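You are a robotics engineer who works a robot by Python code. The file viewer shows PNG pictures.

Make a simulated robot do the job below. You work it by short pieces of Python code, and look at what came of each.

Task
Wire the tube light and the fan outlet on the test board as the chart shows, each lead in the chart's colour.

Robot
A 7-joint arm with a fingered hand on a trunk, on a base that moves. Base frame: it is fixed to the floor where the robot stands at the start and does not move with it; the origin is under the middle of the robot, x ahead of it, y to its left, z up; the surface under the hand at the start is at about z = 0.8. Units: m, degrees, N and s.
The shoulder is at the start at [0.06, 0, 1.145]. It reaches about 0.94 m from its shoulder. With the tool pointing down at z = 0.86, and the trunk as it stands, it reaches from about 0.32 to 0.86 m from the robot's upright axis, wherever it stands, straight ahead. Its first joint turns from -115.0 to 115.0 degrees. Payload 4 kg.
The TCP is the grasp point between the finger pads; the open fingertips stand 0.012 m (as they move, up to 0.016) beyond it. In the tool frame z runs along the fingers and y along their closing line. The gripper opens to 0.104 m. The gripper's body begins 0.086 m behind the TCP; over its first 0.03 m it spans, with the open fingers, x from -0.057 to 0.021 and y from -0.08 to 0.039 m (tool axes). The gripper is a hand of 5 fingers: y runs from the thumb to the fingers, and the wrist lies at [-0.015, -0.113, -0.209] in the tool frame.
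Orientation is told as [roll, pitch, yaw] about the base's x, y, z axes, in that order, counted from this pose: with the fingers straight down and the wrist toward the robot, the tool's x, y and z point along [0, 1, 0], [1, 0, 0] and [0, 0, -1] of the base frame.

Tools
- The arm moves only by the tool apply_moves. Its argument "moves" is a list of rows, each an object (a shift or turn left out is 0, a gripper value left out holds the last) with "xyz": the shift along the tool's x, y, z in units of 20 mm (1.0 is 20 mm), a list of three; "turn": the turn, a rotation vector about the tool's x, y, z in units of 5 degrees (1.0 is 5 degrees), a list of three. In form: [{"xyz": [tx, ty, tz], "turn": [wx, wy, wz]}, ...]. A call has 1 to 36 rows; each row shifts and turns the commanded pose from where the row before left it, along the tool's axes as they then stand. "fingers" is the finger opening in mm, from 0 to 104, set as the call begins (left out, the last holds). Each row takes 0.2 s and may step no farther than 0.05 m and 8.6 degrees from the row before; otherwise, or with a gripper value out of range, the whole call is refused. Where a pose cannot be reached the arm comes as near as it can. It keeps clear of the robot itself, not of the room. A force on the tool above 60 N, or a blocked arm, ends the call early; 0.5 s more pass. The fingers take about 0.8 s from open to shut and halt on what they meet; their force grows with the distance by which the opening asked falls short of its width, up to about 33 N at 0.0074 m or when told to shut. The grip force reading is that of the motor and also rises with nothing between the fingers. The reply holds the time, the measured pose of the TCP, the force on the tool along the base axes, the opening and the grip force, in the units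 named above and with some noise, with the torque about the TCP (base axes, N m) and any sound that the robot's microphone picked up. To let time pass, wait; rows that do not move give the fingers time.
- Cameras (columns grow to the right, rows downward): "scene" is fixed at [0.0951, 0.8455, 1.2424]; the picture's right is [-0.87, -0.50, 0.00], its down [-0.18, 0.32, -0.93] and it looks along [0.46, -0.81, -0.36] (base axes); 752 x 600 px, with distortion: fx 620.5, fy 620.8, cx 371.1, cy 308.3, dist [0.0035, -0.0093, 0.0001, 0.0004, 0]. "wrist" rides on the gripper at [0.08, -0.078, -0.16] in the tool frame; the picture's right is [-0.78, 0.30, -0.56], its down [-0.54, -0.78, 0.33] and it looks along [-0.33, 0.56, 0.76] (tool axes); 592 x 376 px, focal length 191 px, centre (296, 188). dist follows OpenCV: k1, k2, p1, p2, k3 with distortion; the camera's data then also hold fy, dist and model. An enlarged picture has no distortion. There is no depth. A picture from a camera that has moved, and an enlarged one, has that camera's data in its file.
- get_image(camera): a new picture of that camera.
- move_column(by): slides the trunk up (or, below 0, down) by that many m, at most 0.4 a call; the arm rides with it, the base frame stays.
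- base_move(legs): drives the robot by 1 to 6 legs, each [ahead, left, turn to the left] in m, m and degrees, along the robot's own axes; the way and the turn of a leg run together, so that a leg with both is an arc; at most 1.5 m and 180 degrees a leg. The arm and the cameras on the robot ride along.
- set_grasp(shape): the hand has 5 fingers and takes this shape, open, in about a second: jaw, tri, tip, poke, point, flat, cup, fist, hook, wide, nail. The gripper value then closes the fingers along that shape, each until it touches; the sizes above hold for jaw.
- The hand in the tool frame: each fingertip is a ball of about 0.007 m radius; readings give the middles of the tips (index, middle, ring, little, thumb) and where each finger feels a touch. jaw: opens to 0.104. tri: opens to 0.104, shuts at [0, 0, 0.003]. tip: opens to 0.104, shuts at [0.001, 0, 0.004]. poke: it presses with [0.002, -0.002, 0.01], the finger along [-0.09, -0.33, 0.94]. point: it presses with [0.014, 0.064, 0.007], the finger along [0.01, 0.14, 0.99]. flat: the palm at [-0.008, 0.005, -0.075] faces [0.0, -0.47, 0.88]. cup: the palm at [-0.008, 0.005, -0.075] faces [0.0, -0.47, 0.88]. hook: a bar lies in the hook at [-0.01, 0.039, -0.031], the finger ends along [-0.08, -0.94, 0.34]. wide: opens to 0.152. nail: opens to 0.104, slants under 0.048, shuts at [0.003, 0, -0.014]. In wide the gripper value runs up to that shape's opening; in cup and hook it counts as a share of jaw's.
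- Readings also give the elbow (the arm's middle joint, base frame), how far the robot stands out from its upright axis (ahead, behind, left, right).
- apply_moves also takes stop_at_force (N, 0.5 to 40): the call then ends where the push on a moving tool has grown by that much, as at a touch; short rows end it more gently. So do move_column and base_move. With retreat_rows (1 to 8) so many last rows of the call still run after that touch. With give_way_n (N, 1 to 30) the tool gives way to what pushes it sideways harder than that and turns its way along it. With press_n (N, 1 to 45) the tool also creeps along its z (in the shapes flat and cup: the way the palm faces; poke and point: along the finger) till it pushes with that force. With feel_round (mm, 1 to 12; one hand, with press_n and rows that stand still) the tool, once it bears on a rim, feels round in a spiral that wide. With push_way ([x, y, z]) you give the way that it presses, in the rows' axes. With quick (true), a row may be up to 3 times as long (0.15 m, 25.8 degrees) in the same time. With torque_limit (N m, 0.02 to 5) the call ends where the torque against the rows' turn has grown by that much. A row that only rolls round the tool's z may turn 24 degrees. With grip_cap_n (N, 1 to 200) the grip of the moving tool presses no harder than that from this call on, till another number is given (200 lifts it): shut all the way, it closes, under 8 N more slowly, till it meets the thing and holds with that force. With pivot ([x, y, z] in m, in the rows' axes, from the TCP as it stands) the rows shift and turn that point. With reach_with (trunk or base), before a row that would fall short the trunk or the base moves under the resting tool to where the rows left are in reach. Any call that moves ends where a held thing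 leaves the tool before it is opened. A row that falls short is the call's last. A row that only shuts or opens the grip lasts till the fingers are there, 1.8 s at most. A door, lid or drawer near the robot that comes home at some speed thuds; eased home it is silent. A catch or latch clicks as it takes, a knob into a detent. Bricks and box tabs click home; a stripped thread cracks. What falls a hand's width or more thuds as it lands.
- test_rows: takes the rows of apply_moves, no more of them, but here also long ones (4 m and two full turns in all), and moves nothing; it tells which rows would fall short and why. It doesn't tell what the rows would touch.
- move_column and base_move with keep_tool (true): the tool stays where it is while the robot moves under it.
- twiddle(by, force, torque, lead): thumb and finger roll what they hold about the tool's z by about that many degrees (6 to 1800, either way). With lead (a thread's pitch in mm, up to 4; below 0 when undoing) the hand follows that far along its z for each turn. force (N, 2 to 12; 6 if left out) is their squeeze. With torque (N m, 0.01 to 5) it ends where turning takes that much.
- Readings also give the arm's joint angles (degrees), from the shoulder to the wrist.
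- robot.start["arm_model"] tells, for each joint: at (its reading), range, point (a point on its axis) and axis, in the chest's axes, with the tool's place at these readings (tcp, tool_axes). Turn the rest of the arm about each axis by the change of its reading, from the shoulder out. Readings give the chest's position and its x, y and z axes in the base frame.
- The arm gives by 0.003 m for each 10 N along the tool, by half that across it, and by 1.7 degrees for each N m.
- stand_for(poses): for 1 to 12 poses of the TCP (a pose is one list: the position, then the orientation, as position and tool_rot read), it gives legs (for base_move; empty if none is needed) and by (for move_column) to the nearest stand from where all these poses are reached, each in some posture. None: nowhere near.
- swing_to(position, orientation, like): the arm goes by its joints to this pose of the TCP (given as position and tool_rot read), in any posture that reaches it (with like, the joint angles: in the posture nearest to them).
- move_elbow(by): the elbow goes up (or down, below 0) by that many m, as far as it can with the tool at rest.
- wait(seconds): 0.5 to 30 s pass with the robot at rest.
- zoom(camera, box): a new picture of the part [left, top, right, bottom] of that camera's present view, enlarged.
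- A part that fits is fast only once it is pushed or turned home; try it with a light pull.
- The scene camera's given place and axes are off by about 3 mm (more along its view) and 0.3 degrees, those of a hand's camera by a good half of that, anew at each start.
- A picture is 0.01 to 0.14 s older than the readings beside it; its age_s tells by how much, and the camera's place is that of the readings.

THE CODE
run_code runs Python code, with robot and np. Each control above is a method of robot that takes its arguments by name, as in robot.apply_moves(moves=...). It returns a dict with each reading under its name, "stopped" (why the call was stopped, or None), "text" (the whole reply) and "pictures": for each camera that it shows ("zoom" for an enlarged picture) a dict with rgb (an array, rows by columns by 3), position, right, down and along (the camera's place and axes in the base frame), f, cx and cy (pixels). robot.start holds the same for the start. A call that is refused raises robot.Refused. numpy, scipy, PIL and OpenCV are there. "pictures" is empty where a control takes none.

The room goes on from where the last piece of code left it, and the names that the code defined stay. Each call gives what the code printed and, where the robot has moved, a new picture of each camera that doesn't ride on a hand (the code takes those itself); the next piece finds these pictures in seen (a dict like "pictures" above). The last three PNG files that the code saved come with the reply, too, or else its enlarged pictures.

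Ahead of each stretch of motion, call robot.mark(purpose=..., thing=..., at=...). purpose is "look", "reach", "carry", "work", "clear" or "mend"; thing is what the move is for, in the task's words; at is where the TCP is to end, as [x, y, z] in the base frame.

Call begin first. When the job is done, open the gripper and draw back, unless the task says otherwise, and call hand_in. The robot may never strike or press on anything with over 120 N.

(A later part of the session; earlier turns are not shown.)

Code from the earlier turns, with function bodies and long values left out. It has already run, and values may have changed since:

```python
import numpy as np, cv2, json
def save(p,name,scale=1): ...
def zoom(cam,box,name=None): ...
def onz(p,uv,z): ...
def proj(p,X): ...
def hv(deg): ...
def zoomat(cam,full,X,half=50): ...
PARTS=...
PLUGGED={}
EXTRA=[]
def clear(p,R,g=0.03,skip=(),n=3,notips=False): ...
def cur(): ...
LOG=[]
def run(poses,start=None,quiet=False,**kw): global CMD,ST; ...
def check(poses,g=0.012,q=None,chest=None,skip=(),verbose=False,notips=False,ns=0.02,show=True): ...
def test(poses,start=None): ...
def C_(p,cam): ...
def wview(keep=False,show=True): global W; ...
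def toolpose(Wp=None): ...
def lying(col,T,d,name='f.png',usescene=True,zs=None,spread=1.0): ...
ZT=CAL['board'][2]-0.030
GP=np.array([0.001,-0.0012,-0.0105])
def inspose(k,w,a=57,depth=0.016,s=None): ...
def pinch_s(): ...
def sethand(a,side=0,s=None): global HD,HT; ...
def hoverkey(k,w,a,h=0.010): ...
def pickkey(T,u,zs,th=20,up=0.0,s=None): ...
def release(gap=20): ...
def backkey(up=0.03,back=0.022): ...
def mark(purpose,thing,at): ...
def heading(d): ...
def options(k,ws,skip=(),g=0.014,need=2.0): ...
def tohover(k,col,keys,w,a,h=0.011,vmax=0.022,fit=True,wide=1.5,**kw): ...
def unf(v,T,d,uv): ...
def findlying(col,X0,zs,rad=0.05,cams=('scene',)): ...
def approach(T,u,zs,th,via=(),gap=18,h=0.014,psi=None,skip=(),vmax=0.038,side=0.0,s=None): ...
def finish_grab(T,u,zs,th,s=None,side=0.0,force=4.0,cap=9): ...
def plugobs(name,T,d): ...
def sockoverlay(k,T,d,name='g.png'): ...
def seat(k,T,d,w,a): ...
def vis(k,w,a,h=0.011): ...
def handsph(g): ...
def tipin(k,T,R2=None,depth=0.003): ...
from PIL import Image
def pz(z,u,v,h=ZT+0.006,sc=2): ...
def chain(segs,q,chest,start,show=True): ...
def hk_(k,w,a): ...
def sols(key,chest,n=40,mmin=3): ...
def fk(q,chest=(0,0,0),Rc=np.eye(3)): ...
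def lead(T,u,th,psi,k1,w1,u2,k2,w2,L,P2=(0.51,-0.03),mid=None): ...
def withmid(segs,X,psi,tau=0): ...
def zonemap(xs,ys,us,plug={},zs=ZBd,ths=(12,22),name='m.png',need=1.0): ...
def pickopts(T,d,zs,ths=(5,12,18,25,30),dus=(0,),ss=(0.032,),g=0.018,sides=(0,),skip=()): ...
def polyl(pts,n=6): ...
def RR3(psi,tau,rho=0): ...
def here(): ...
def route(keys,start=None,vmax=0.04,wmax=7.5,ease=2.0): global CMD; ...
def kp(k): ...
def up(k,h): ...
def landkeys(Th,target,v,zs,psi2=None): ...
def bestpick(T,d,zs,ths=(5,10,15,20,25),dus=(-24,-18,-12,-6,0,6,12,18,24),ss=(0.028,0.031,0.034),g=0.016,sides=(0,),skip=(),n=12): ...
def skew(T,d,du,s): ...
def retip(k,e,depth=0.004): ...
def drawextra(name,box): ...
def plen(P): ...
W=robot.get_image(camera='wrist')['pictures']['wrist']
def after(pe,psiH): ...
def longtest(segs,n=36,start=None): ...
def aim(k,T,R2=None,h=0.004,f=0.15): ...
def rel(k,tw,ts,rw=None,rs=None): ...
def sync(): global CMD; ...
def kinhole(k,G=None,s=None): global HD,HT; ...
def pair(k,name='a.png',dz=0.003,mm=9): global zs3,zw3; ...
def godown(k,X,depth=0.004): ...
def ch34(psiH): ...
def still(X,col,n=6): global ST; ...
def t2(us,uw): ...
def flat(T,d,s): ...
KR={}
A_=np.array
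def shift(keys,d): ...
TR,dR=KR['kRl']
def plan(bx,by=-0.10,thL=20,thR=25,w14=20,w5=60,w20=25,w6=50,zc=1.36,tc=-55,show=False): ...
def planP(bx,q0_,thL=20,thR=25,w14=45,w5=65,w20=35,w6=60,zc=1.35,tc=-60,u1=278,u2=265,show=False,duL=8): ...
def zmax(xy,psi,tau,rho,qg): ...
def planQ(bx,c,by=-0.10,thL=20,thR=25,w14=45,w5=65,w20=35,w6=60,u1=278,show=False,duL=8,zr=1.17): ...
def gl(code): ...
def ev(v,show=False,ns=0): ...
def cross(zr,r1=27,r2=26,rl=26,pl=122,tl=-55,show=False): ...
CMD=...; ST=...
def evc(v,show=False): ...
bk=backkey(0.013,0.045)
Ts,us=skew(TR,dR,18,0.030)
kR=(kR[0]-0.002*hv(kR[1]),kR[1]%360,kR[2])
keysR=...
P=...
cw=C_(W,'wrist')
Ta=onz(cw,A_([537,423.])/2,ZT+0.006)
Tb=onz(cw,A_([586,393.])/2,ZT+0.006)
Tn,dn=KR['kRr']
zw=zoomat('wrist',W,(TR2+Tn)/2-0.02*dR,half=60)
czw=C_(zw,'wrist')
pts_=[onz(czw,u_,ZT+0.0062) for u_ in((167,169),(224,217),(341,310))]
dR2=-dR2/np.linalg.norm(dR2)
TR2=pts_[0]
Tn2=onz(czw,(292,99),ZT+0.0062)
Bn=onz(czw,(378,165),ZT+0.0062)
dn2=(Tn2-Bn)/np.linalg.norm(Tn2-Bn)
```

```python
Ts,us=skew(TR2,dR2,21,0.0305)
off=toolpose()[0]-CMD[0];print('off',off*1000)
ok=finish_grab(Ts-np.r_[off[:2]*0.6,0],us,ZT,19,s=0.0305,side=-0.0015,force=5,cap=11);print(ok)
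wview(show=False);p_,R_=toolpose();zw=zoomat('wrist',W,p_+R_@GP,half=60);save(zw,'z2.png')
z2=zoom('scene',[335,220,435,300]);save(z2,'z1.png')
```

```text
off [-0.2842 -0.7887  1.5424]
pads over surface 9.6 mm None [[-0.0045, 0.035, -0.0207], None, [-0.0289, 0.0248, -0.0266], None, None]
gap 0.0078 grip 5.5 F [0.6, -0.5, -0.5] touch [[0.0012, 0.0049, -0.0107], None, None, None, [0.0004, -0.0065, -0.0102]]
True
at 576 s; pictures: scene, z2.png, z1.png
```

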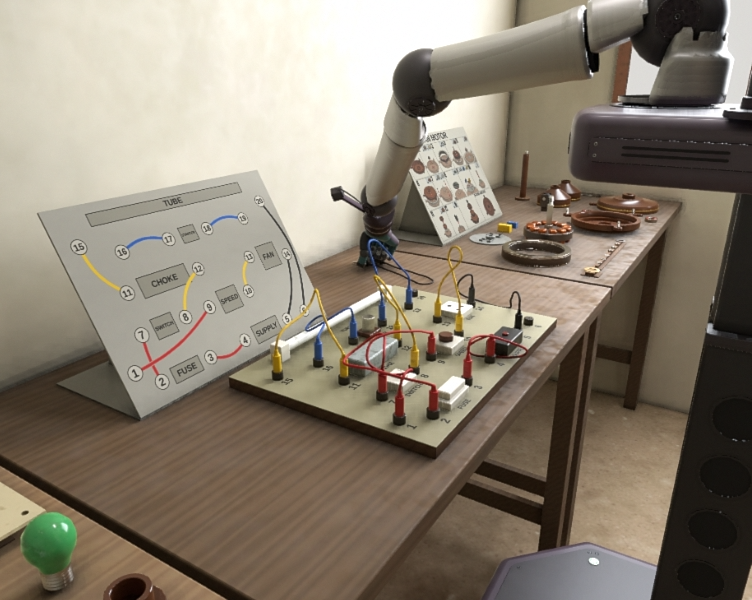

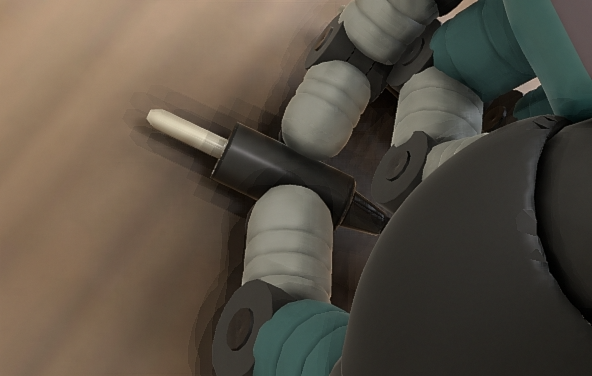

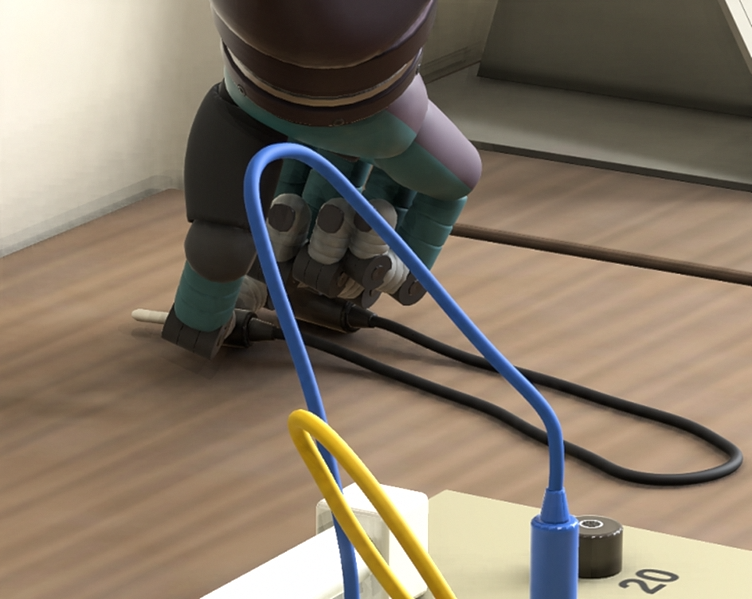

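```python
print(ST['fingertips'],ST['touch'])
czw=C_(zw,'wrist');pts_=[onz(czw,u_,ZT+0.0062) for u_ in((149,117),(226,148),(385,221))]
d=pts_[0]-pts_[2];d/=np.linalg.norm(d);T=pts_[0];print(T,heading(d),np.linalg.norm(pts_[1]-pts_[0]))
HT,HD=R_.T@(T-p_),R_.T@d
print('a %.1f side %.1f s %.1f'%(np.degrees(np.arctan2(HD[0],HD[2])),np.degrees(np.arcsin(HD[1])),pinch_s()*1000),'axis off pinch',((HT-pinch_s()*HD-GP)*1000).round(1))
for l in LOG[-60:]:
    t_=l.get('touch')
    if t_ and t_[0] and t_[4]: print(l['t'],l['grasp_force'],l['finger_gap'],'tips z',l['fingertips'][0][2],l['fingertips'][4][2],'touch z',t_[0][2],t_[4][2])
options(20,[15,25,32,40])
```

```text
[[0.0026, 0.0104, -0.014], [-0.0089, -0.0037, -0.0557], [-0.0251, -0.0078, -0.0614], [-0.036, -0.0071, -0.0669], [0.0035, -0.0121, -0.0161]] [[0.0012, 0.0049, -0.0107], None, None, None, [0.0004, -0.0065, -0.0102]]
[ 0.8504 -0.3602  0.8064] 7.421611657532757 0.015906140355537852
a 71.0 side 1.1 s 31.6 axis off pinch [ 0.2  1.3 -0.7]
406.9 5.1 0.0042 tips z -0.0128 -0.0147 touch z -0.009 -0.0081
408.9 28.1 0.0028 tips z -0.0128 -0.0139 touch z -0.006 -0.0066
409.6 27.8 0.0027 tips z -0.0128 -0.0139 touch z -0.0068 -0.0069
420.0 9.0 0.0067 tips z -0.014 -0.0147 touch z -0.014 -0.0133
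423.9 5.4 0.0051 tips z -0.0127 -0.0147 touch z -0.0119 -0.0132
426.1 7.5 0.0052 tips z -0.0127 -0.0149 touch z -0.0121 -0.0119
427.6 8.5 0.0046 tips z -0.0127 -0.0149 touch z -0.0087 -0.0113
429.4 27.8 0.0047 tips z -0.0127 -0.0147 touch z -0.0078 -0.0103
444.0 4.4 0.0073 tips z -0.0138 -0.0164 touch z -0.0133 -0.0138
448.1 4.8 0.0062 tips z -0.0132 -0.0155 touch z -0.0132 -0.013
453.5 4.8 0.0058 tips z -0.0132 -0.0155 touch z -0.0113 -0.0131
460.9 4.6 0.0058 tips z -0.0132 -0.0155 touch z -0.0116 -0.0114
464.7 5.1 0.0058 tips z -0.0132 -0.0151 touch z -0.0119 -0.0114
466.7 5.2 0.0058 tips z -0.0132 -0.0151 touch z -0.0118 -0.0118
468.0 4.6 0.0058 tips z -0.0132 -0.0151 touch z -0.0092 -0.0132
469.9 27.9 0.005 tips z -0.0126 -0.0161 touch z -0.0086 -0.0105
478.8 9.4 0.0072 tips z -0.0144 -0.0147 touch z -0.0152 -0.0153
483.0 9.9 0.006 tips z -0.0143 -0.0152 touch z -0.0132 -0.0125
487.1 9.9 0.0058 tips z -0.0144 -0.0162 touch z -0.0135 -0.0133
490.4 9.5 0.0058 tips z -0.0129 -0.0162 touch z -0.013 -0.0128
491.4 9.7 0.0053 tips z -0.0129 -0.0161 touch z -0.0118 -0.013
493.2 27.5 0.0043 tips z -0.0129 -0.0159 touch z -0.0109 -0.0113
508.9 4.7 0.008 tips z -0.0142 -0.0156 touch z -0.013 -0.0139
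513.1 4.5 0.0073 tips z -0.0135 -0.0147 touch z -0.0123 -0.0144
515.5 4.9 0.0073 tips z -0.0135 -0.0147 touch z -0.0118 -0.0141
524.2 5.2 0.006 tips z -0.0123 -0.015 touch z -0.0117 -0.013
534.9 5.0 0.0059 tips z -0.0123 -0.015 touch z -0.0103 -0.0127
540.2 5.6 0.0063 tips z -0.0144 -0.0146 touch z -0.0105 -0.0119
541.3 5.1 0.0064 tips z -0.0144 -0.0146 touch z -0.0113 -0.0125
543.4 28.2 0.0061 tips z -0.0128 -0.0151 touch z -0.0092 -0.0096
556.4 7.8 0.0072 tips z -0.0136 -0.0166 touch z -0.0116 -0.0137
561.8 4.6 0.0049 tips z -0.013 -0.0153 touch z -0.0119 -0.0114
563.5 5.0 0.0046 tips z -0.0135 -0.0153 touch z -0.0111 -0.0119
564.2 5.1 0.0045 tips z -0.0134 -0.0153 touch z -0.0103 -0.0123
566.0 27.9 0.0029 tips z -0.0118 -0.0144 touch z -0.0074 -0.0095
576.3 5.5 0.0078 tips z -0.014 -0.0161 touch z -0.0107 -0.0102
20 w 15 final a 54 (2.4, 'k145', 'back2') tip-in a 64 (3.9, 'k145', 'back2')
20 w 25 final a 54 (2.6, 'k145', 'back1') tip-in a 65 (3.0, 'k145', 'back1')
20 w 32 final a 54 (2.1, 'k145', 'back1') tip-in a 66 (3.2, 'k145', 'back1')
20 w 40 final a 56 (3.0, 'k145', 'imcp') tip-in a 67 (3.7, 'k145', 'imcp')
at 576 s; pictures: none, as the robot has not moved
```

```python
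sethand(74,-1,0.032)
options(20,[35,40,45,48,52],skip=('k145',))
for w_ in(35,40,45,50):
    for a_ in(62,66): print(w_,a_,clear(*inspose(20,w_,a_,depth=0.021,s=0.032),0.012,skip=('s20',),n=4))
z=zoom('scene',[360,255,480,335]);save(z,'z1.png');drawextra('d.png',[360,255,480,335]);print(PARTS)
```

```text
20 w 35 final a 68 (4.4, 'table', 'cam') tip-in a 73 (5.8, 'table', 'cam')
20 w 40 final a 68 (4.4, 'table', 'cam') tip-in a 73 (5.8, 'table', 'cam')
20 w 45 final a 68 (3.7, 'holder', 'tip') tip-in a 73 (5.8, 'table', 'cam')
20 w 48 final a None (1.7, 'holder', 'tip') tip-in a 73 (5.8, 'table', 'cam')
20 w 52 final a None (-0.7, 'holder', 'tip') tip-in a 73 (5.8, 'table', 'cam')
35 62 [(-5.3, 'k145', 'back1'), (9.8, 'holder', 'tip'), (14.1, 'board', 'itip'), (24.3, 'table', 'cam')]
35 66 [(-10.2, 'k145', 'back1'), (9.8, 'holder', 'tip'), (12.0, 'table', 'cam'), (13.9, 'board', 'itip')]
40 62 [(-2.6, 'k145', 'back1'), (6.9, 'holder', 'tip'), (14.1, 'board', 'itip'), (24.3, 'table', 'cam')]
40 66 [(-6.5, 'k145', 'back1'), (6.9, 'holder', 'tip'), (12.0, 'table', 'cam'), (13.9, 'board', 'itip')]
45 62 [(-3.8, 'k145', 'imcp'), (4.0, 'holder', 'tip'), (14.1, 'board', 'itip'), (24.3, 'table', 'cam')]
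45 66 [(-6.4, 'k145', 'imcp'), (4.0, 'holder', 'tip'), (12.0, 'table', 'cam'), (13.9, 'board', 'itip')]
50 62 [(-7.0, 'k145', 'imcp'), (1.1, 'holder', 'tip'), (14.1, 'board', 'itip'), (24.3, 'table', 'cam')]
50 66 [(-10.1, 'k145', 'imcp'), (1.0, 'holder', 'tip'), (12.0, 'table', 'cam'), (13.9, 'board', 'itip')]
{'board': (55, -30, 170, 240, -0.012), 'switch': (0, 100, 18, 20, 0.005), 'fuse': (-80, 97.5, 14, 28, 0.011), 'speed': (0, -50, 22, 22, 0), 'knob': (0, -50, 11, 11, 0.009), 'choke': (70, 60, 19, 50, 0.011), 'supply': (-80, -100, 17, 36, 0.017), 'fan': (50, -190, 25, 22, 0), 'starterb': (135, -30, 14, 14, -0.004), 'starter': (135, -30, 9, 9, 0.019), 'tube': (197, -30, 10, 168, 0.015)}
at 576 s; pictures: z1.png, d.png
```

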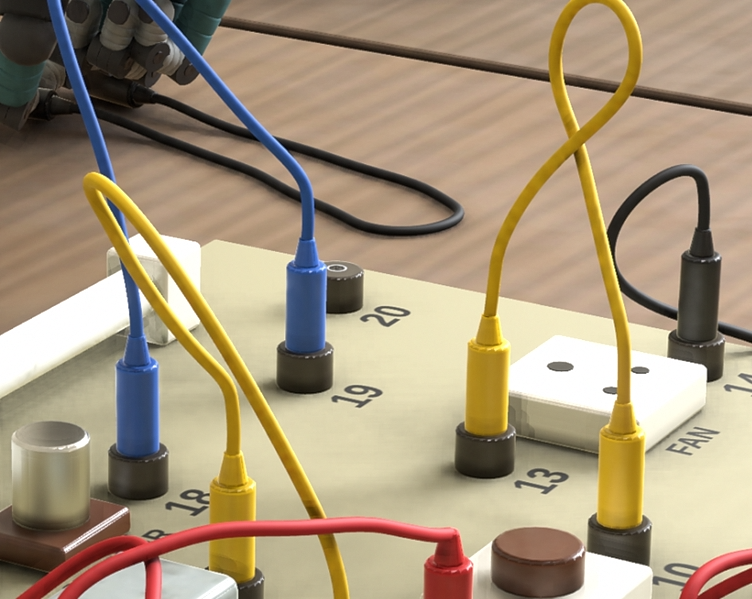

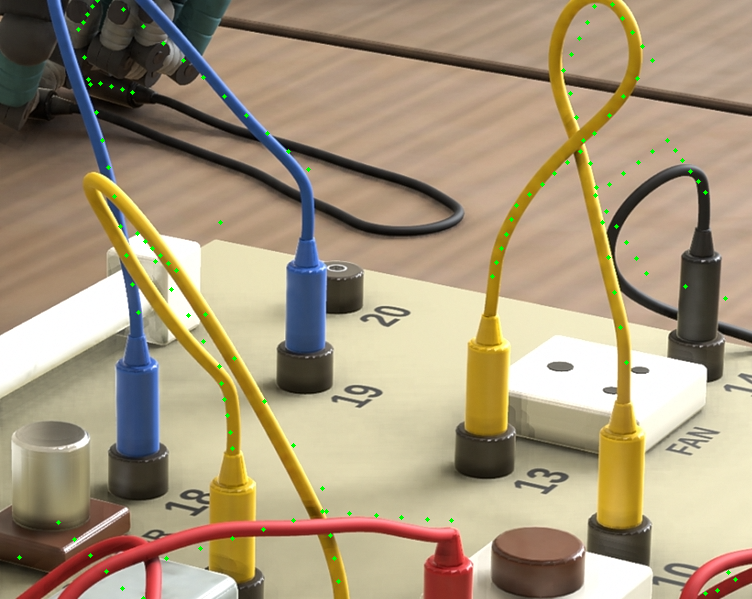

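```python
g_,psi_,tau_=here();psi_%=360
hk=hoverkey(20,38,67,0.011);mark('carry','black plug to socket 20',kp(hk)[0])
EXTRA[:]=[(e[0],e[1]-[0,0,0.008],e[2]) if e[0]=='k145' else e for e in EXTRA]
keys=[(g_+[-0.002,0.002,0.045],psi_-2,tau_-3),(A_([0.785,-0.335,0.94]),252,3,8),(A_([0.69,-0.25,0.965]),195,-28,18)]
T,d=tohover(20,'k',keys,38,67,h=0.011,vmax=0.03)
pair(20,dz=0.005)
z=zoom('scene',[340,200,520,340]);save(z,'z1.png')
```

```text
rows 27 ik err 0.0002 margin 22 q end [ 25.  91. -20.  76.  79.  93. 113.] clear (1.1, 'kRr', 'idip', 0) arm 0.075
every row is in reach
t 582.3 pos [0.6181, -0.1817, 0.8697] rot [-67.0, 0.1, 128.2] F [-0.4, 0.0, -0.6] gap 0.0073 grip 4.9 q [24.3, 93.1, -20.5, 73.9, 80.6, 94.0, 113.1] stopped None
{'touch': [[0.0031, 0.0049, -0.0112], None, None, None, [0.0008, -0.0062, -0.0112]], "joints allow a turn about the tool's z of": [70.0, -130.0]}
  off mm [ 1.7181 -0.0416 -0.0959] deg [-0.08 -0.06  0.2 ]
rings [] corr [0. 0. 0. 0. 0. 0.] max res 0.0
scores [np.float64(34.8), np.float64(34.9), np.float64(34.7), np.float64(34.8), np.float64(34.9)]
a 73.7 side 1.8 s 32.7 axis off pinch [-0.4  1.9  1.2]
tip-socket [-1.187   2.5662 11.0264] [-0.1099 -0.0494 -0.9927]
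ring expected at [153. 263.] [991. 509.]
at 583 s; pictures: scene, f.png, a.png, z1.png
```

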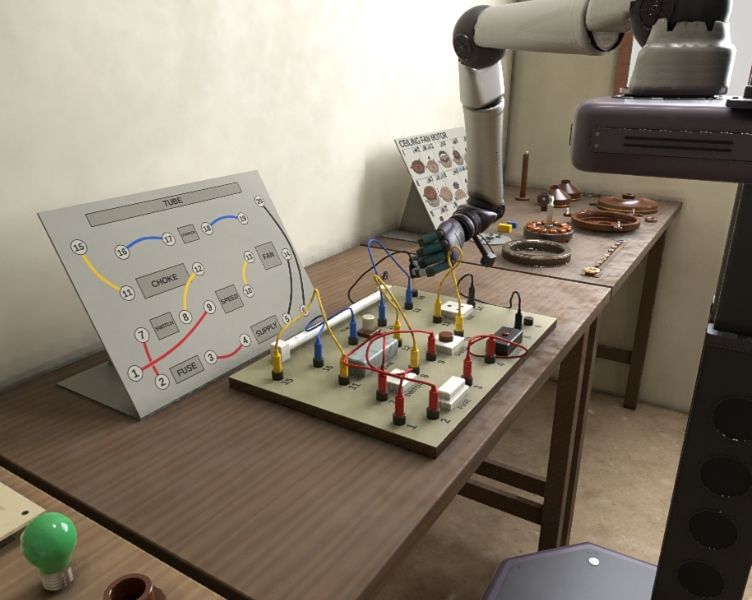

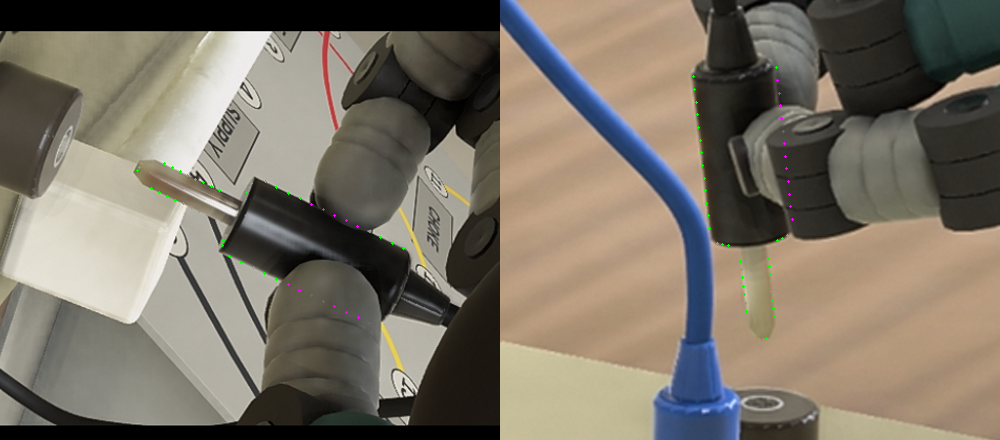

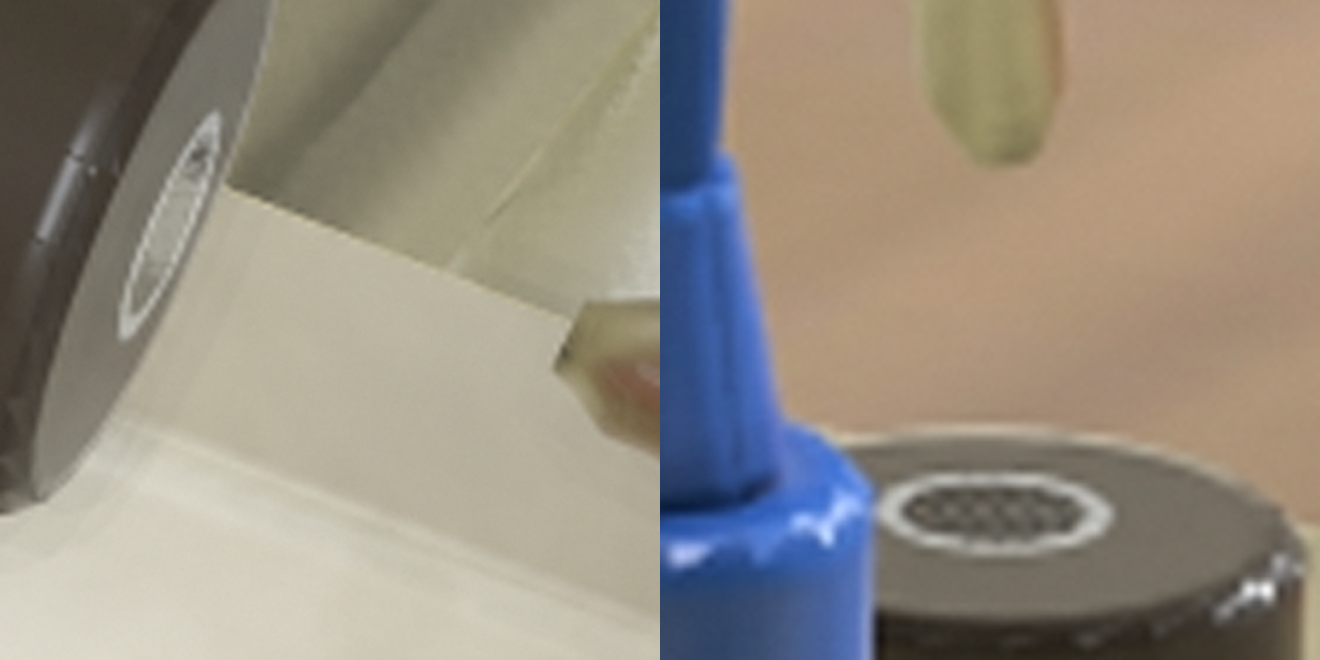

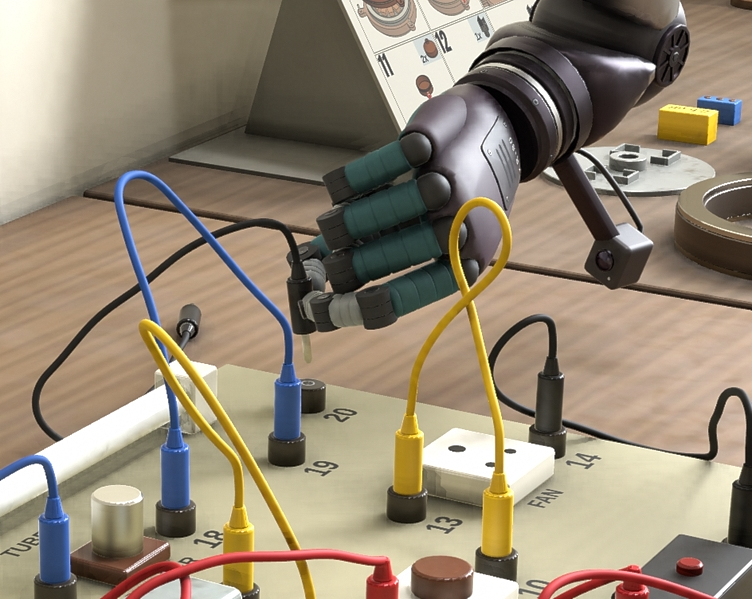

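```python
X=rel(20,(569,335),(1003,158),(170,226),(996,514))
p_,R_=cur();print('tip in hand (by readings)',R_.T@(X-p_),'HT',HT,ST['chest position'])
G=HT-pinch_s()*HD; s=pinch_s()
mark('work','black plug into socket 20',inspose(20,38,65,s=s)[0])
r=godown(20,X,0.004)
wview(show=False);pair(20)
```

```text
tip-socket [-0.5885  1.2941 10.6644] miss [0.0255 0.0255]
tip in hand (by readings) [ 0.0324  0.0008 -0.0025] HT [ 0.0319  0.0017 -0.0001] [0.1378, -0.1024, 1.3041]
t 584.1 pos [0.6179, -0.1849, 0.8569] rot [-66.9, 0.1, 128.2] F [-0.1, 1.4, 0.8] gap 0.0073 grip 4.2 q [24.9, 95.3, -20.0, 71.1, 80.7, 93.5, 113.8] stopped None
{'touch': [[0.005, 0.0049, -0.0091], None, None, None, [0.0009, -0.0056, -0.0112]], "joints allow a turn about the tool's z of": [70.0, -130.0]}
  off mm [ 0.9296 -1.9475  1.7684] deg [-0.14  0.02  0.2 ]
ring expected at [226. 291.] [991. 439.]
at 584 s; pictures: scene, a.png
```

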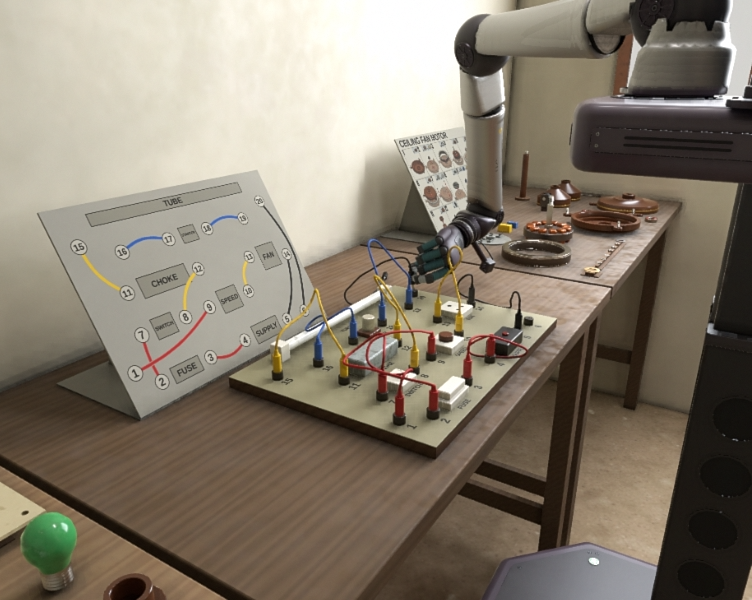

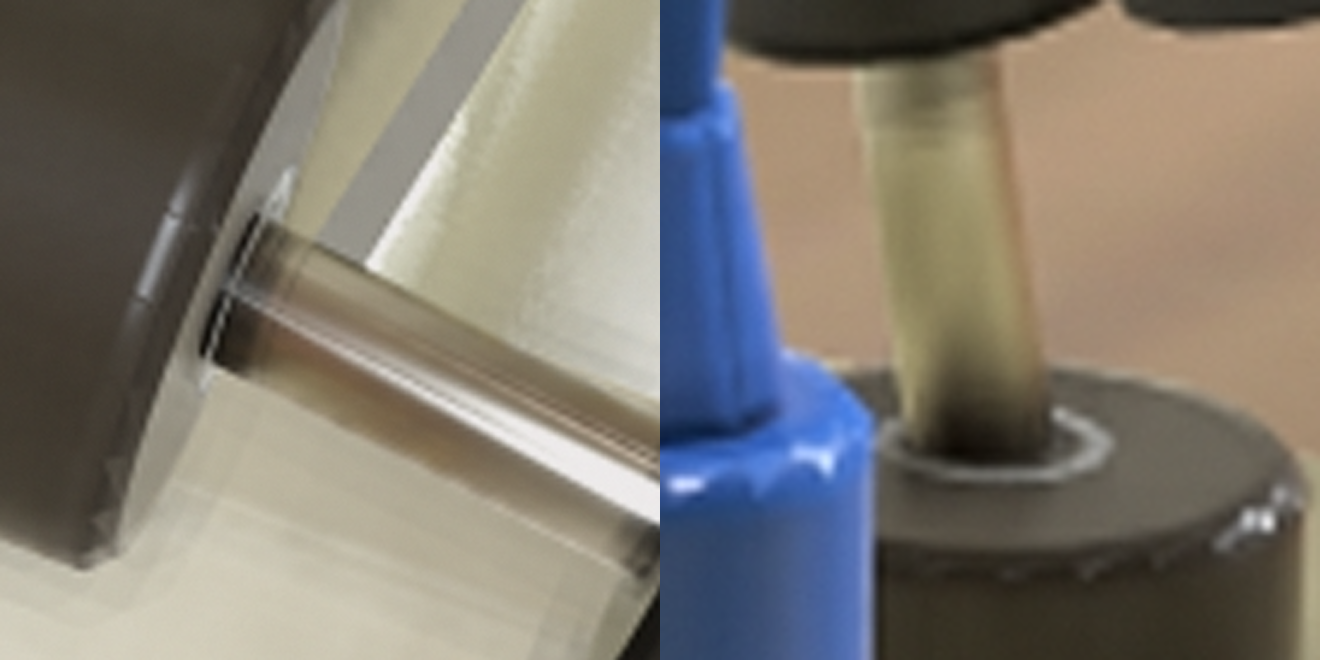

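```python
Xa=rel(20,(232,290),(980,440),(247,280),(996,445))
(ma,mb)=pair.m;f_=lambda m,p,o=0:np.array([m[0]+(p[0]-o+.5)*m[2]-.5,m[1]+(p[1]+.5)*m[2]-.5])
def pl_(cam,m,p1,p2,o=0):
    X1,X2=onz(cam,f_(m,p1,o),0.7),onz(cam,f_(m,p2,o),0.7);n=np.cross(X1-cam['position'],X2-cam['position']);return n/np.linalg.norm(n)
def dirs(cam,m,p,o=0):
    u=f_(m,p,o);v=cam['along']+cam['right']*(u[0]-cam['cx'])/cam['f']+cam['down']*(u[1]-cam['cy'])/cam['f'];return v
a_,b_=C_(zw3,'wrist'),C_(zs3,'scene')
n1=np.cross(dirs(a_,ma,(245,295)),dirs(a_,ma,(660,497)));n2=np.cross(dirs(b_,mb,(978,420),660),dirs(b_,mb,(928,80),660))
dd=np.cross(n1,n2);dd/=np.linalg.norm(dd);dd*=-np.sign(dd[2]);print('lean by pictures',dd)
sync();T,d=kinhole(20,G,s)
```

```text
tip-socket [ 0.4676 -0.0964 -0.1337] miss [0.1634 0.1634]
lean by pictures [-0.1342 -0.0838 -0.9874]
depth 2.5 lean [-0.137 -0.062] a 75.3 side 2.2
at 584 s; pictures: none, as the robot has not moved
```

```python
ok=seat(20,T,d,38,64)
if ok: PLUGGED[20]=1
wview(show=False)
z=zoom('scene',[335,235,455,330]);save(z,'z1.png')
Image.fromarray(W['rgb']).resize((1184,752),Image.BICUBIC).save('w.png')
```

```text
t 586.9 pos [0.6143, -0.1854, 0.8379] rot [-64.2, -0.1, 128.0] F [0.5, 0.3, 9.0] gap 0.0056 grip 28.3 q [24.8, 96.9, -20.3, 69.5, 80.4, 91.6, 115.7] stopped None
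{'touch': [[0.0002, 0.0051, -0.0079], None, None, None, [-0.0022, -0.0061, -0.0089]], "joints allow a turn about the tool's z of": [60.0, -130.0], 'heard': 'snap'}
SNAP clear [(1.2, 'k145', 'back1')]
at 587 s; pictures: scene, z1.png, w.png
```

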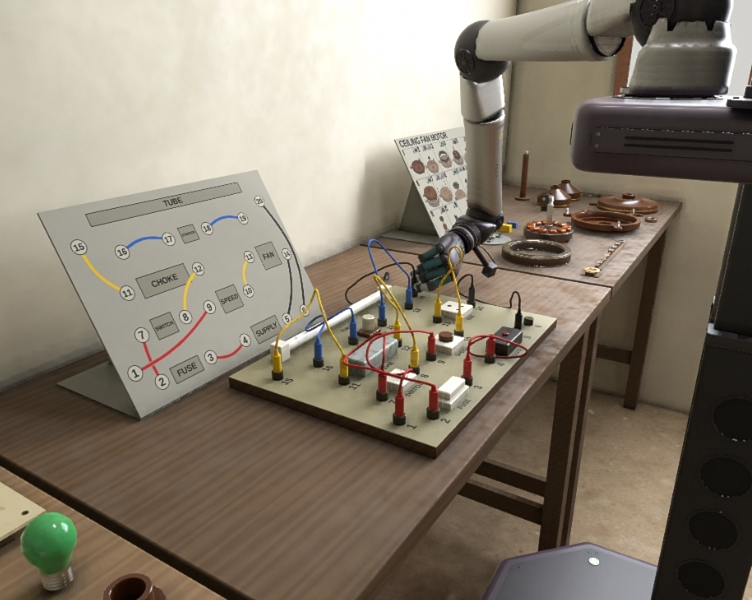

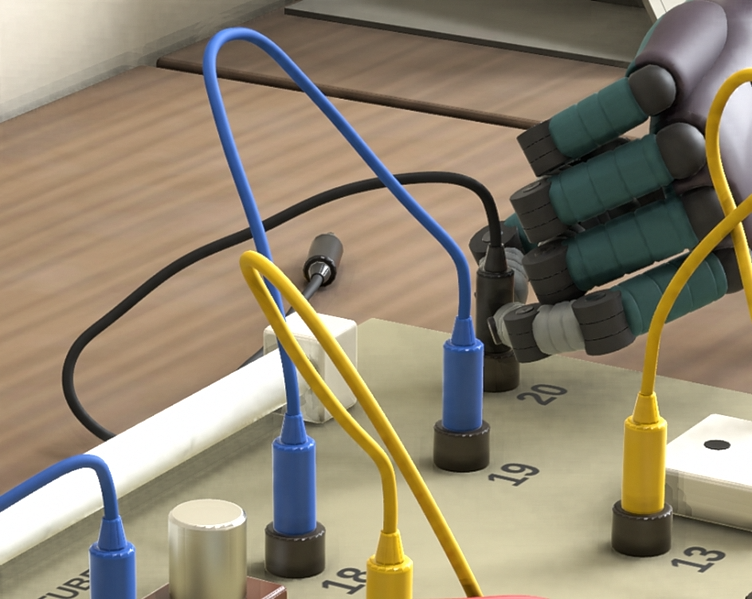

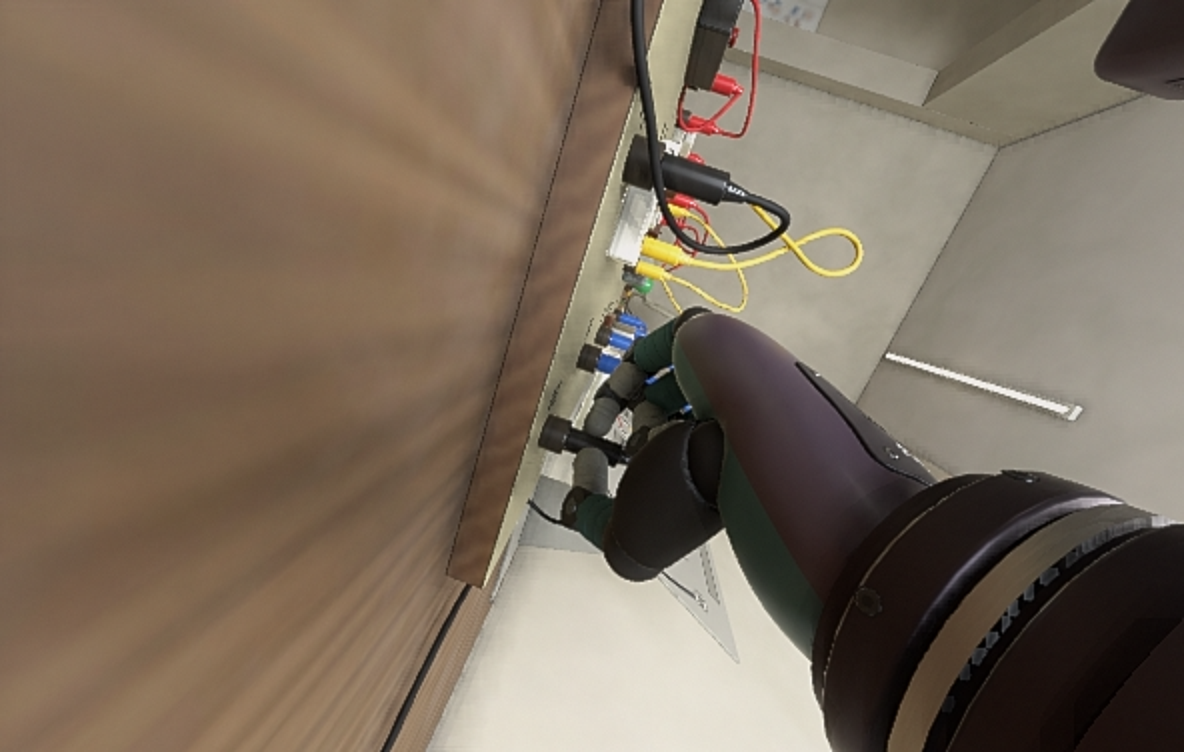

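```python
cz=C_(z,'scene');Ta=onz(cz,(331,232),ZT+0.0062);Tb=onz(cz,(320,268),ZT+0.0062);Tc=onz(cz,(305,295),ZT+0.004);print(Ta,Tb,Tc)
df=(Ta-Tb)/np.linalg.norm(Ta-Tb);Tf=Tb+0.041*df
Tf,df=lying('k',Tf,df,usescene='only',zs=ZT,spread=0.6)
EXTRA[:]=[e for e in EXTRA if e[0]!='kRr']
kk=pickkey(Tf,heading(df),ZT,22,s=0.033);kk=(kk[0],kk[1]%360,kk[2]);print(kk)
bk=backkey(0.028,0.024)
keys=[bk,(A_([0.60,-0.245,0.915]),138,-48,8),(A_([0.69,-0.31,0.905]),170,-5,8),up(kk,0.05),up(kk,0.024)]
P=route(keys,vmax=0.035);qe=check(P,0.017,ns=0);test(P)
h6=hoverkey(6,50,68,0.011)
print(chain([('pick',[kk]),('to6',[up(kk,0.05),(A_([0.66,-0.33,0.95]),180,-15,10),(A_([0.50,-0.27,0.98]),158,-45,5),up(h6,0.04),h6])],qe,A_(ST['chest position']),P[-1],True)[1])
```

```text
[ 0.7416 -0.3325  0.8064] [ 0.7252 -0.2946  0.8064] [ 0.7186 -0.272   0.8042]
scores [np.float64(11.9), np.float64(10.7), np.float64(7.8), np.float64(8.1), np.float64(6.8)]
tip [ 0.7398 -0.3289  0.8062] u 288.4 slope 0.0 at30 [ 0.7304 -0.3004  0.8062]
(array([ 0.73  , -0.297 ,  0.8038]), np.float64(198.43462928464885), 22)
rows 19 ik err 0.0001 margin 10 q end [ -5. 111. -62.  24.  35.  83. 162.] clear (-4.3, 'k145', 'imcp', 0) arm 0.064
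every row is in reach
   pick 1 err 0.000 margin 6 j7 dq 11 [  0. 115. -63.  13.  34.  86. 166.]
   to6 17 err 0.000 margin 11 j7 dq 14 [ 32.  96. -26.  99.  63.  88.  79.]
['pick m6(j7)', 'to6 m11(j7)']
at 592 s; pictures: scene, f.png
```

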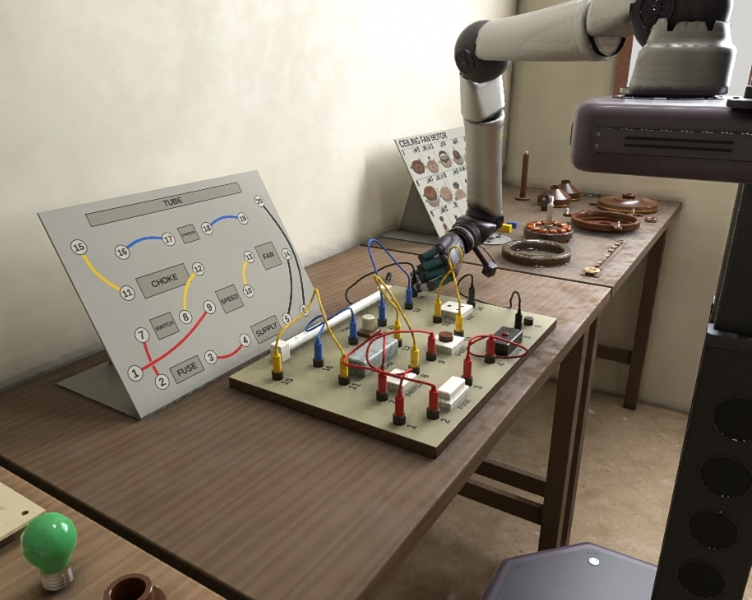

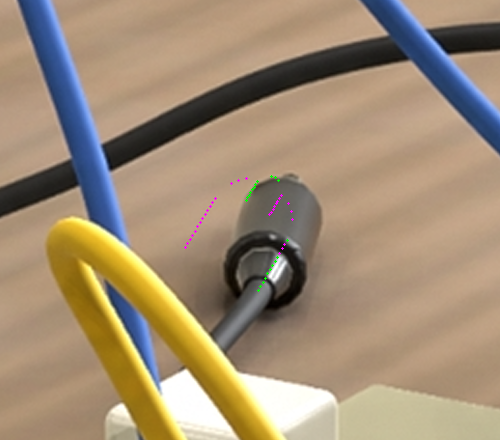

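```python
df=(Ta-Tb)/np.linalg.norm(Ta-Tb);Tf=Tb+0.041*df;print(Tf,heading(df))
for du,th in((0,22),(10,22),(16,22),(16,26),(10,27)):
    kk=pickkey(*skew(Tf,df,du,0.033),ZT,th,s=0.033);kk=(kk[0],kk[1]%360,kk[2])
    keys=[bk,(A_([0.60,-0.245,0.915]),138,-48,8),(A_([0.685,-0.31,0.905]),178,-5,8),up(kk,0.05),kk]
    o=chain([('pick',keys)],A_(ST['joint angles']),A_(ST['chest position']),CMD,False);print(du,th,o[1],o[2].round(),clear(*kp(kk),0.017,skip=('table',),n=2))
```

```text
[ 0.7414 -0.3322  0.8064] 293.36924310850173
0 22 ['pick m12(j7)'] [ -5. 113. -63.  24.  35.  79. 160.] [(23.1, 'board', 'lpip'), (23.3, 'holder', 'lmcp')]
10 22 ['pick m22(j6)'] [-13. 111. -62.  37.  34.  68. 150.] [(27.2, 'holder', 'palm2'), (28.4, 'board', 'lpip')]
16 22 ['pick m22(j6)'] [-16. 111. -61.  43.  35.  61. 145.] [(26.2, 'holder', 'palm2'), (33.2, 'board', 'lpip')]
16 26 ['pick m22(j6)'] [-18. 112. -63.  45.  34.  59. 148.] [(19.9, 'holder', 'palm2'), (31.7, 'board', 'lmcp')]
10 27 ['pick m17(j7)'] [-15. 113. -64.  39.  34.  65. 155.] [(19.4, 'holder', 'palm2'), (25.4, 'board', 'lmcp')]
at 592 s; pictures: none, as the robot has not moved
```

```python
kk=pickkey(*skew(Tf,df,9,0.033),ZT,21,s=0.033);kk=(kk[0],kk[1]%360,kk[2])
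bk=backkey(0.026,0.022)
keys=[bk,(A_([0.605,-0.245,0.915]),138,-48,8),(A_([0.685,-0.31,0.905]),178,-5,8),up(kk,0.05),up(kk,0.022)]
P=route(keys,vmax=0.035);check(P,0.017,ns=0,skip=('k145',))
if test(P):
    mark('clear','black plug in socket 20',kp(bk)[0]);release(18)
    mark('reach','last free black plug',kp(kk)[0])
    P=route(keys,vmax=0.035);r=run(P,fingers=17)
    wview(show=False);zw=zoomat('wrist',W,Tf-0.025*df,half=60);save(zw,'z2.png')
    z=zoom('scene',[335,235,455,330]);save(z,'z1.png')
```

```text
rows 20 ik err 0.0000 margin 22 q end [-14. 109. -61.  41.  35.  68. 148.] clear (3.5, 'P20', 'ttip', 0) arm 0.062
every row is in reach
t 601.2 pos [0.7296, -0.3032, 0.8157] rot [21.2, -0.1, -147.9] F [-0.3, 0.9, -0.8] gap 0.0172 grip 0.0 q [-14.3, 107.4, -60.8, 42.1, 34.1, 68.1, 147.2] stopped None
{"joints allow a turn about the tool's z of": [40.0, -50.0]}
  off mm [0.3855 1.0439 0.0521] deg [-0.22 -0.02 -0.27]
at 601 s; pictures: scene, z2.png, z1.png
```

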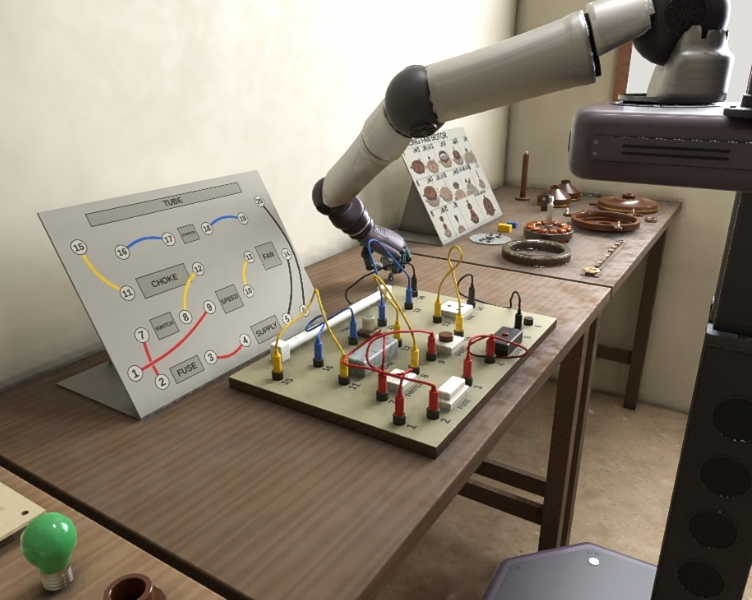

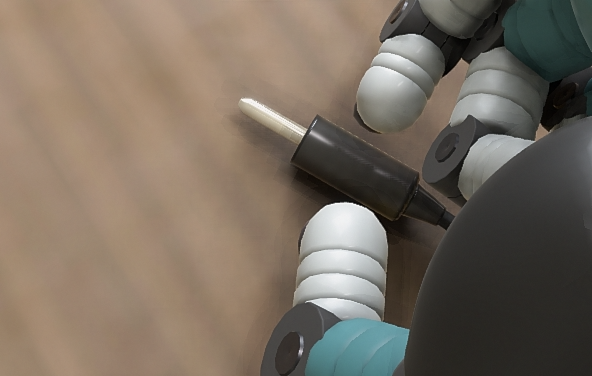

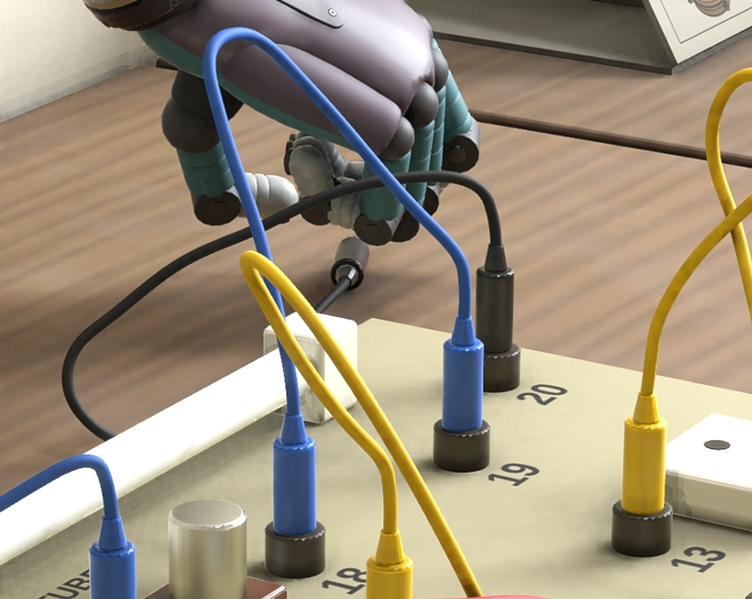

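```python
czw=C_(zw,'wrist');pts_=[onz(czw,u_,ZT+0.0062) for u_ in((241,102),(306,139),(446,219))];print(np.round(pts_,4))
df=pts_[0]-pts_[2];df/=np.linalg.norm(df);Tf=pts_[0];print(heading(df),np.linalg.norm(pts_[1]-pts_[0]))
print('scene rear',onz(C_(z,'scene'),(347,272),ZT+0.0062),'wrist rear',Tf-0.041*df)
Tf2,df2=lying('k',Tf,df,zs=ZT,spread=0.3)
off=toolpose()[0]-CMD[0];print('off',off*1000)
```

```text
[[ 0.7293 -0.3324  0.8064]
 [ 0.7228 -0.3176  0.8064]
 [ 0.7089 -0.286   0.8064]]
293.6638595978652 0.016204853702936187
scene rear [ 0.7148 -0.2954  0.8064] wrist rear [ 0.7128 -0.2949  0.8064]
scores [np.float64(27.3), np.float64(28.2), np.float64(24.9), np.float64(27.3), np.float64(27.3)]
tip [ 0.729  -0.333   0.8062] u 291.9 slope -0.7 at30 [ 0.7179 -0.3052  0.8065]
off [-0.609   1.6401 -0.5333]
at 601 s; pictures: f.png
```

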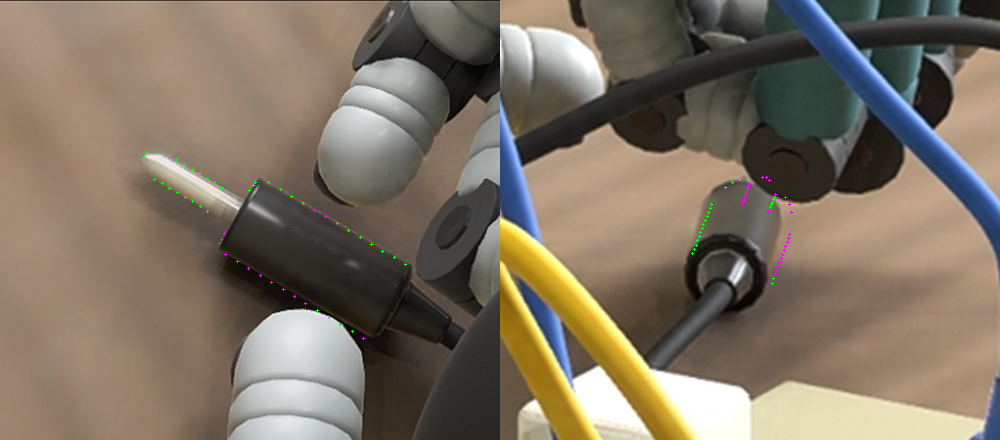

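```python
Ts,us=skew(Tf,df,9,0.033);Ts=Ts-np.r_[off[:2]*0.6,0]
kk=pickkey(Ts,us,ZT,21,s=0.033);kk=(kk[0],kk[1]%360,kk[2]);print(clear(*kp(kk),0.017,skip=('table',),n=3))
P=route([up(kk,0.018)],vmax=0.01,ease=1.5);r=run(P)
wview(show=False);zw=zoomat('wrist',W,Tf-0.025*df,half=60);czw=C_(zw,'wrist')
im=np.ascontiguousarray(zw['rgb']).copy()
for s_ in(0,0.016,0.041,0.051):
    u_=proj(czw,Tf-s_*df);cv2.circle(im,(int(u_[0]),int(u_[1])),3,(0,255,0),-1)
Image.fromarray(im).save('z2.png');off=toolpose()[0]-CMD[0];print('off',off*1000)
```

```text
[(23.3, 'holder', 'palm2'), (28.5, 'board', 'lpip'), (63.5, 'P20', 'palm2')]
t 603.0 pos [0.7172, -0.306, 0.8109] rot [21.3, -0.2, -147.3] F [-0.6, -0.1, 0.4] gap 0.0172 grip 0.1 q [-15.9, 107.1, -59.9, 46.3, 34.5, 65.3, 145.9] stopped None
{"joints allow a turn about the tool's z of": [50.0, -50.0]}
  off mm [-0.0832 -0.5228 -0.7479] deg [-0.36  0.01  0.04]
off [ 0.5589  1.2026 -1.2381]
at 603 s; pictures: scene, z2.png
```

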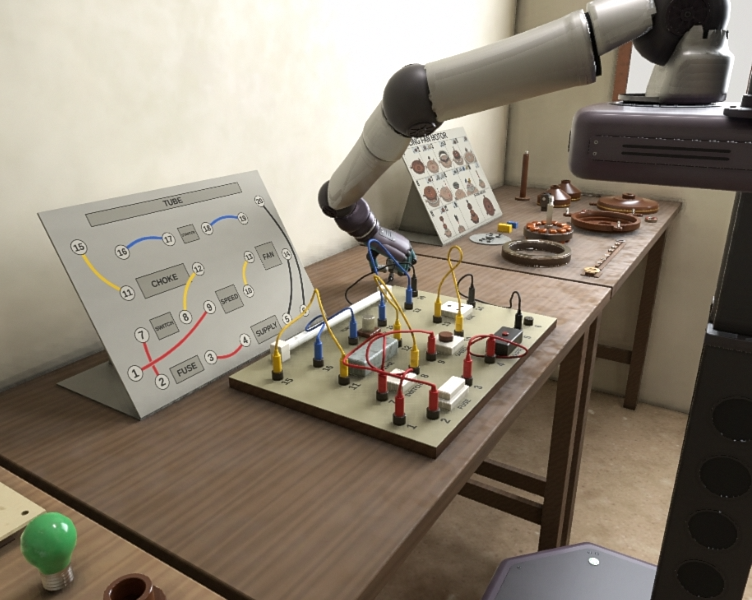

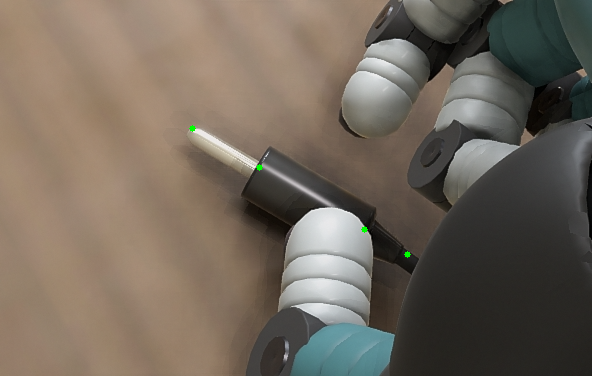

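```python
ok=finish_grab(Ts,us,ZT,21,s=0.033,side=-0.0004,force=4,cap=11);print(ok)
wview(show=False);p_,R_=toolpose();zw=zoomat('wrist',W,p_+R_@GP,half=60);save(zw,'z2.png')
sethand(73,-3,0.034)
EXTRA[:]=[e for e in EXTRA if e[0]!='k145']
EXTRA.append(('k145',polyl([(0.486,-0.192,0.87),(0.497,-0.195,0.878),(0.52,-0.205,0.85),(0.51,-0.225,0.828),(0.45,-0.228,0.822),(0.425,-0.205,0.826),(0.41,-0.165,0.855),(0.385,-0.125,0.885),(0.37,-0.107,0.87)]),0.004))
drawextra('d.png',[440,250,590,370])
options(6,[10,20,30,40,50,60,75])
```

```text
pads over surface 8.3 mm None [[-0.0025, 0.0191, -0.0079], None, None, None, [-0.0024, -0.018, -0.0073]]
gap 0.0081 grip 5.2 F [-0.5, -0.8, 1.0] touch [[0.0029, 0.005, -0.0129], None, None, None, [0.001, -0.0054, -0.0143]]
True
6 w 10 final a 72 (9.3, 'P5', 'idip') tip-in a 78 (9.9, 'P5', 'idip')
6 w 20 final a 72 (14.0, 'P5', 'idip') tip-in a 78 (15.5, 'P5', 'idip')
6 w 30 final a 72 (7.6, 'table', 'cam') tip-in a 78 (7.9, 'table', 'cam')
6 w 40 final a 69 (3.9, 'table', 'cam') tip-in a 74 (4.8, 'table', 'cam')
6 w 50 final a 69 (3.1, 'table', 'cam') tip-in a 74 (4.5, 'table', 'cam')
6 w 60 final a 69 (3.1, 'table', 'cam') tip-in a 74 (4.5, 'table', 'cam')
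6 w 75 final a 69 (2.7, 'k145', 'tip') tip-in a 74 (4.5, 'table', 'cam')
at 606 s; pictures: scene, z2.png, d.png
```

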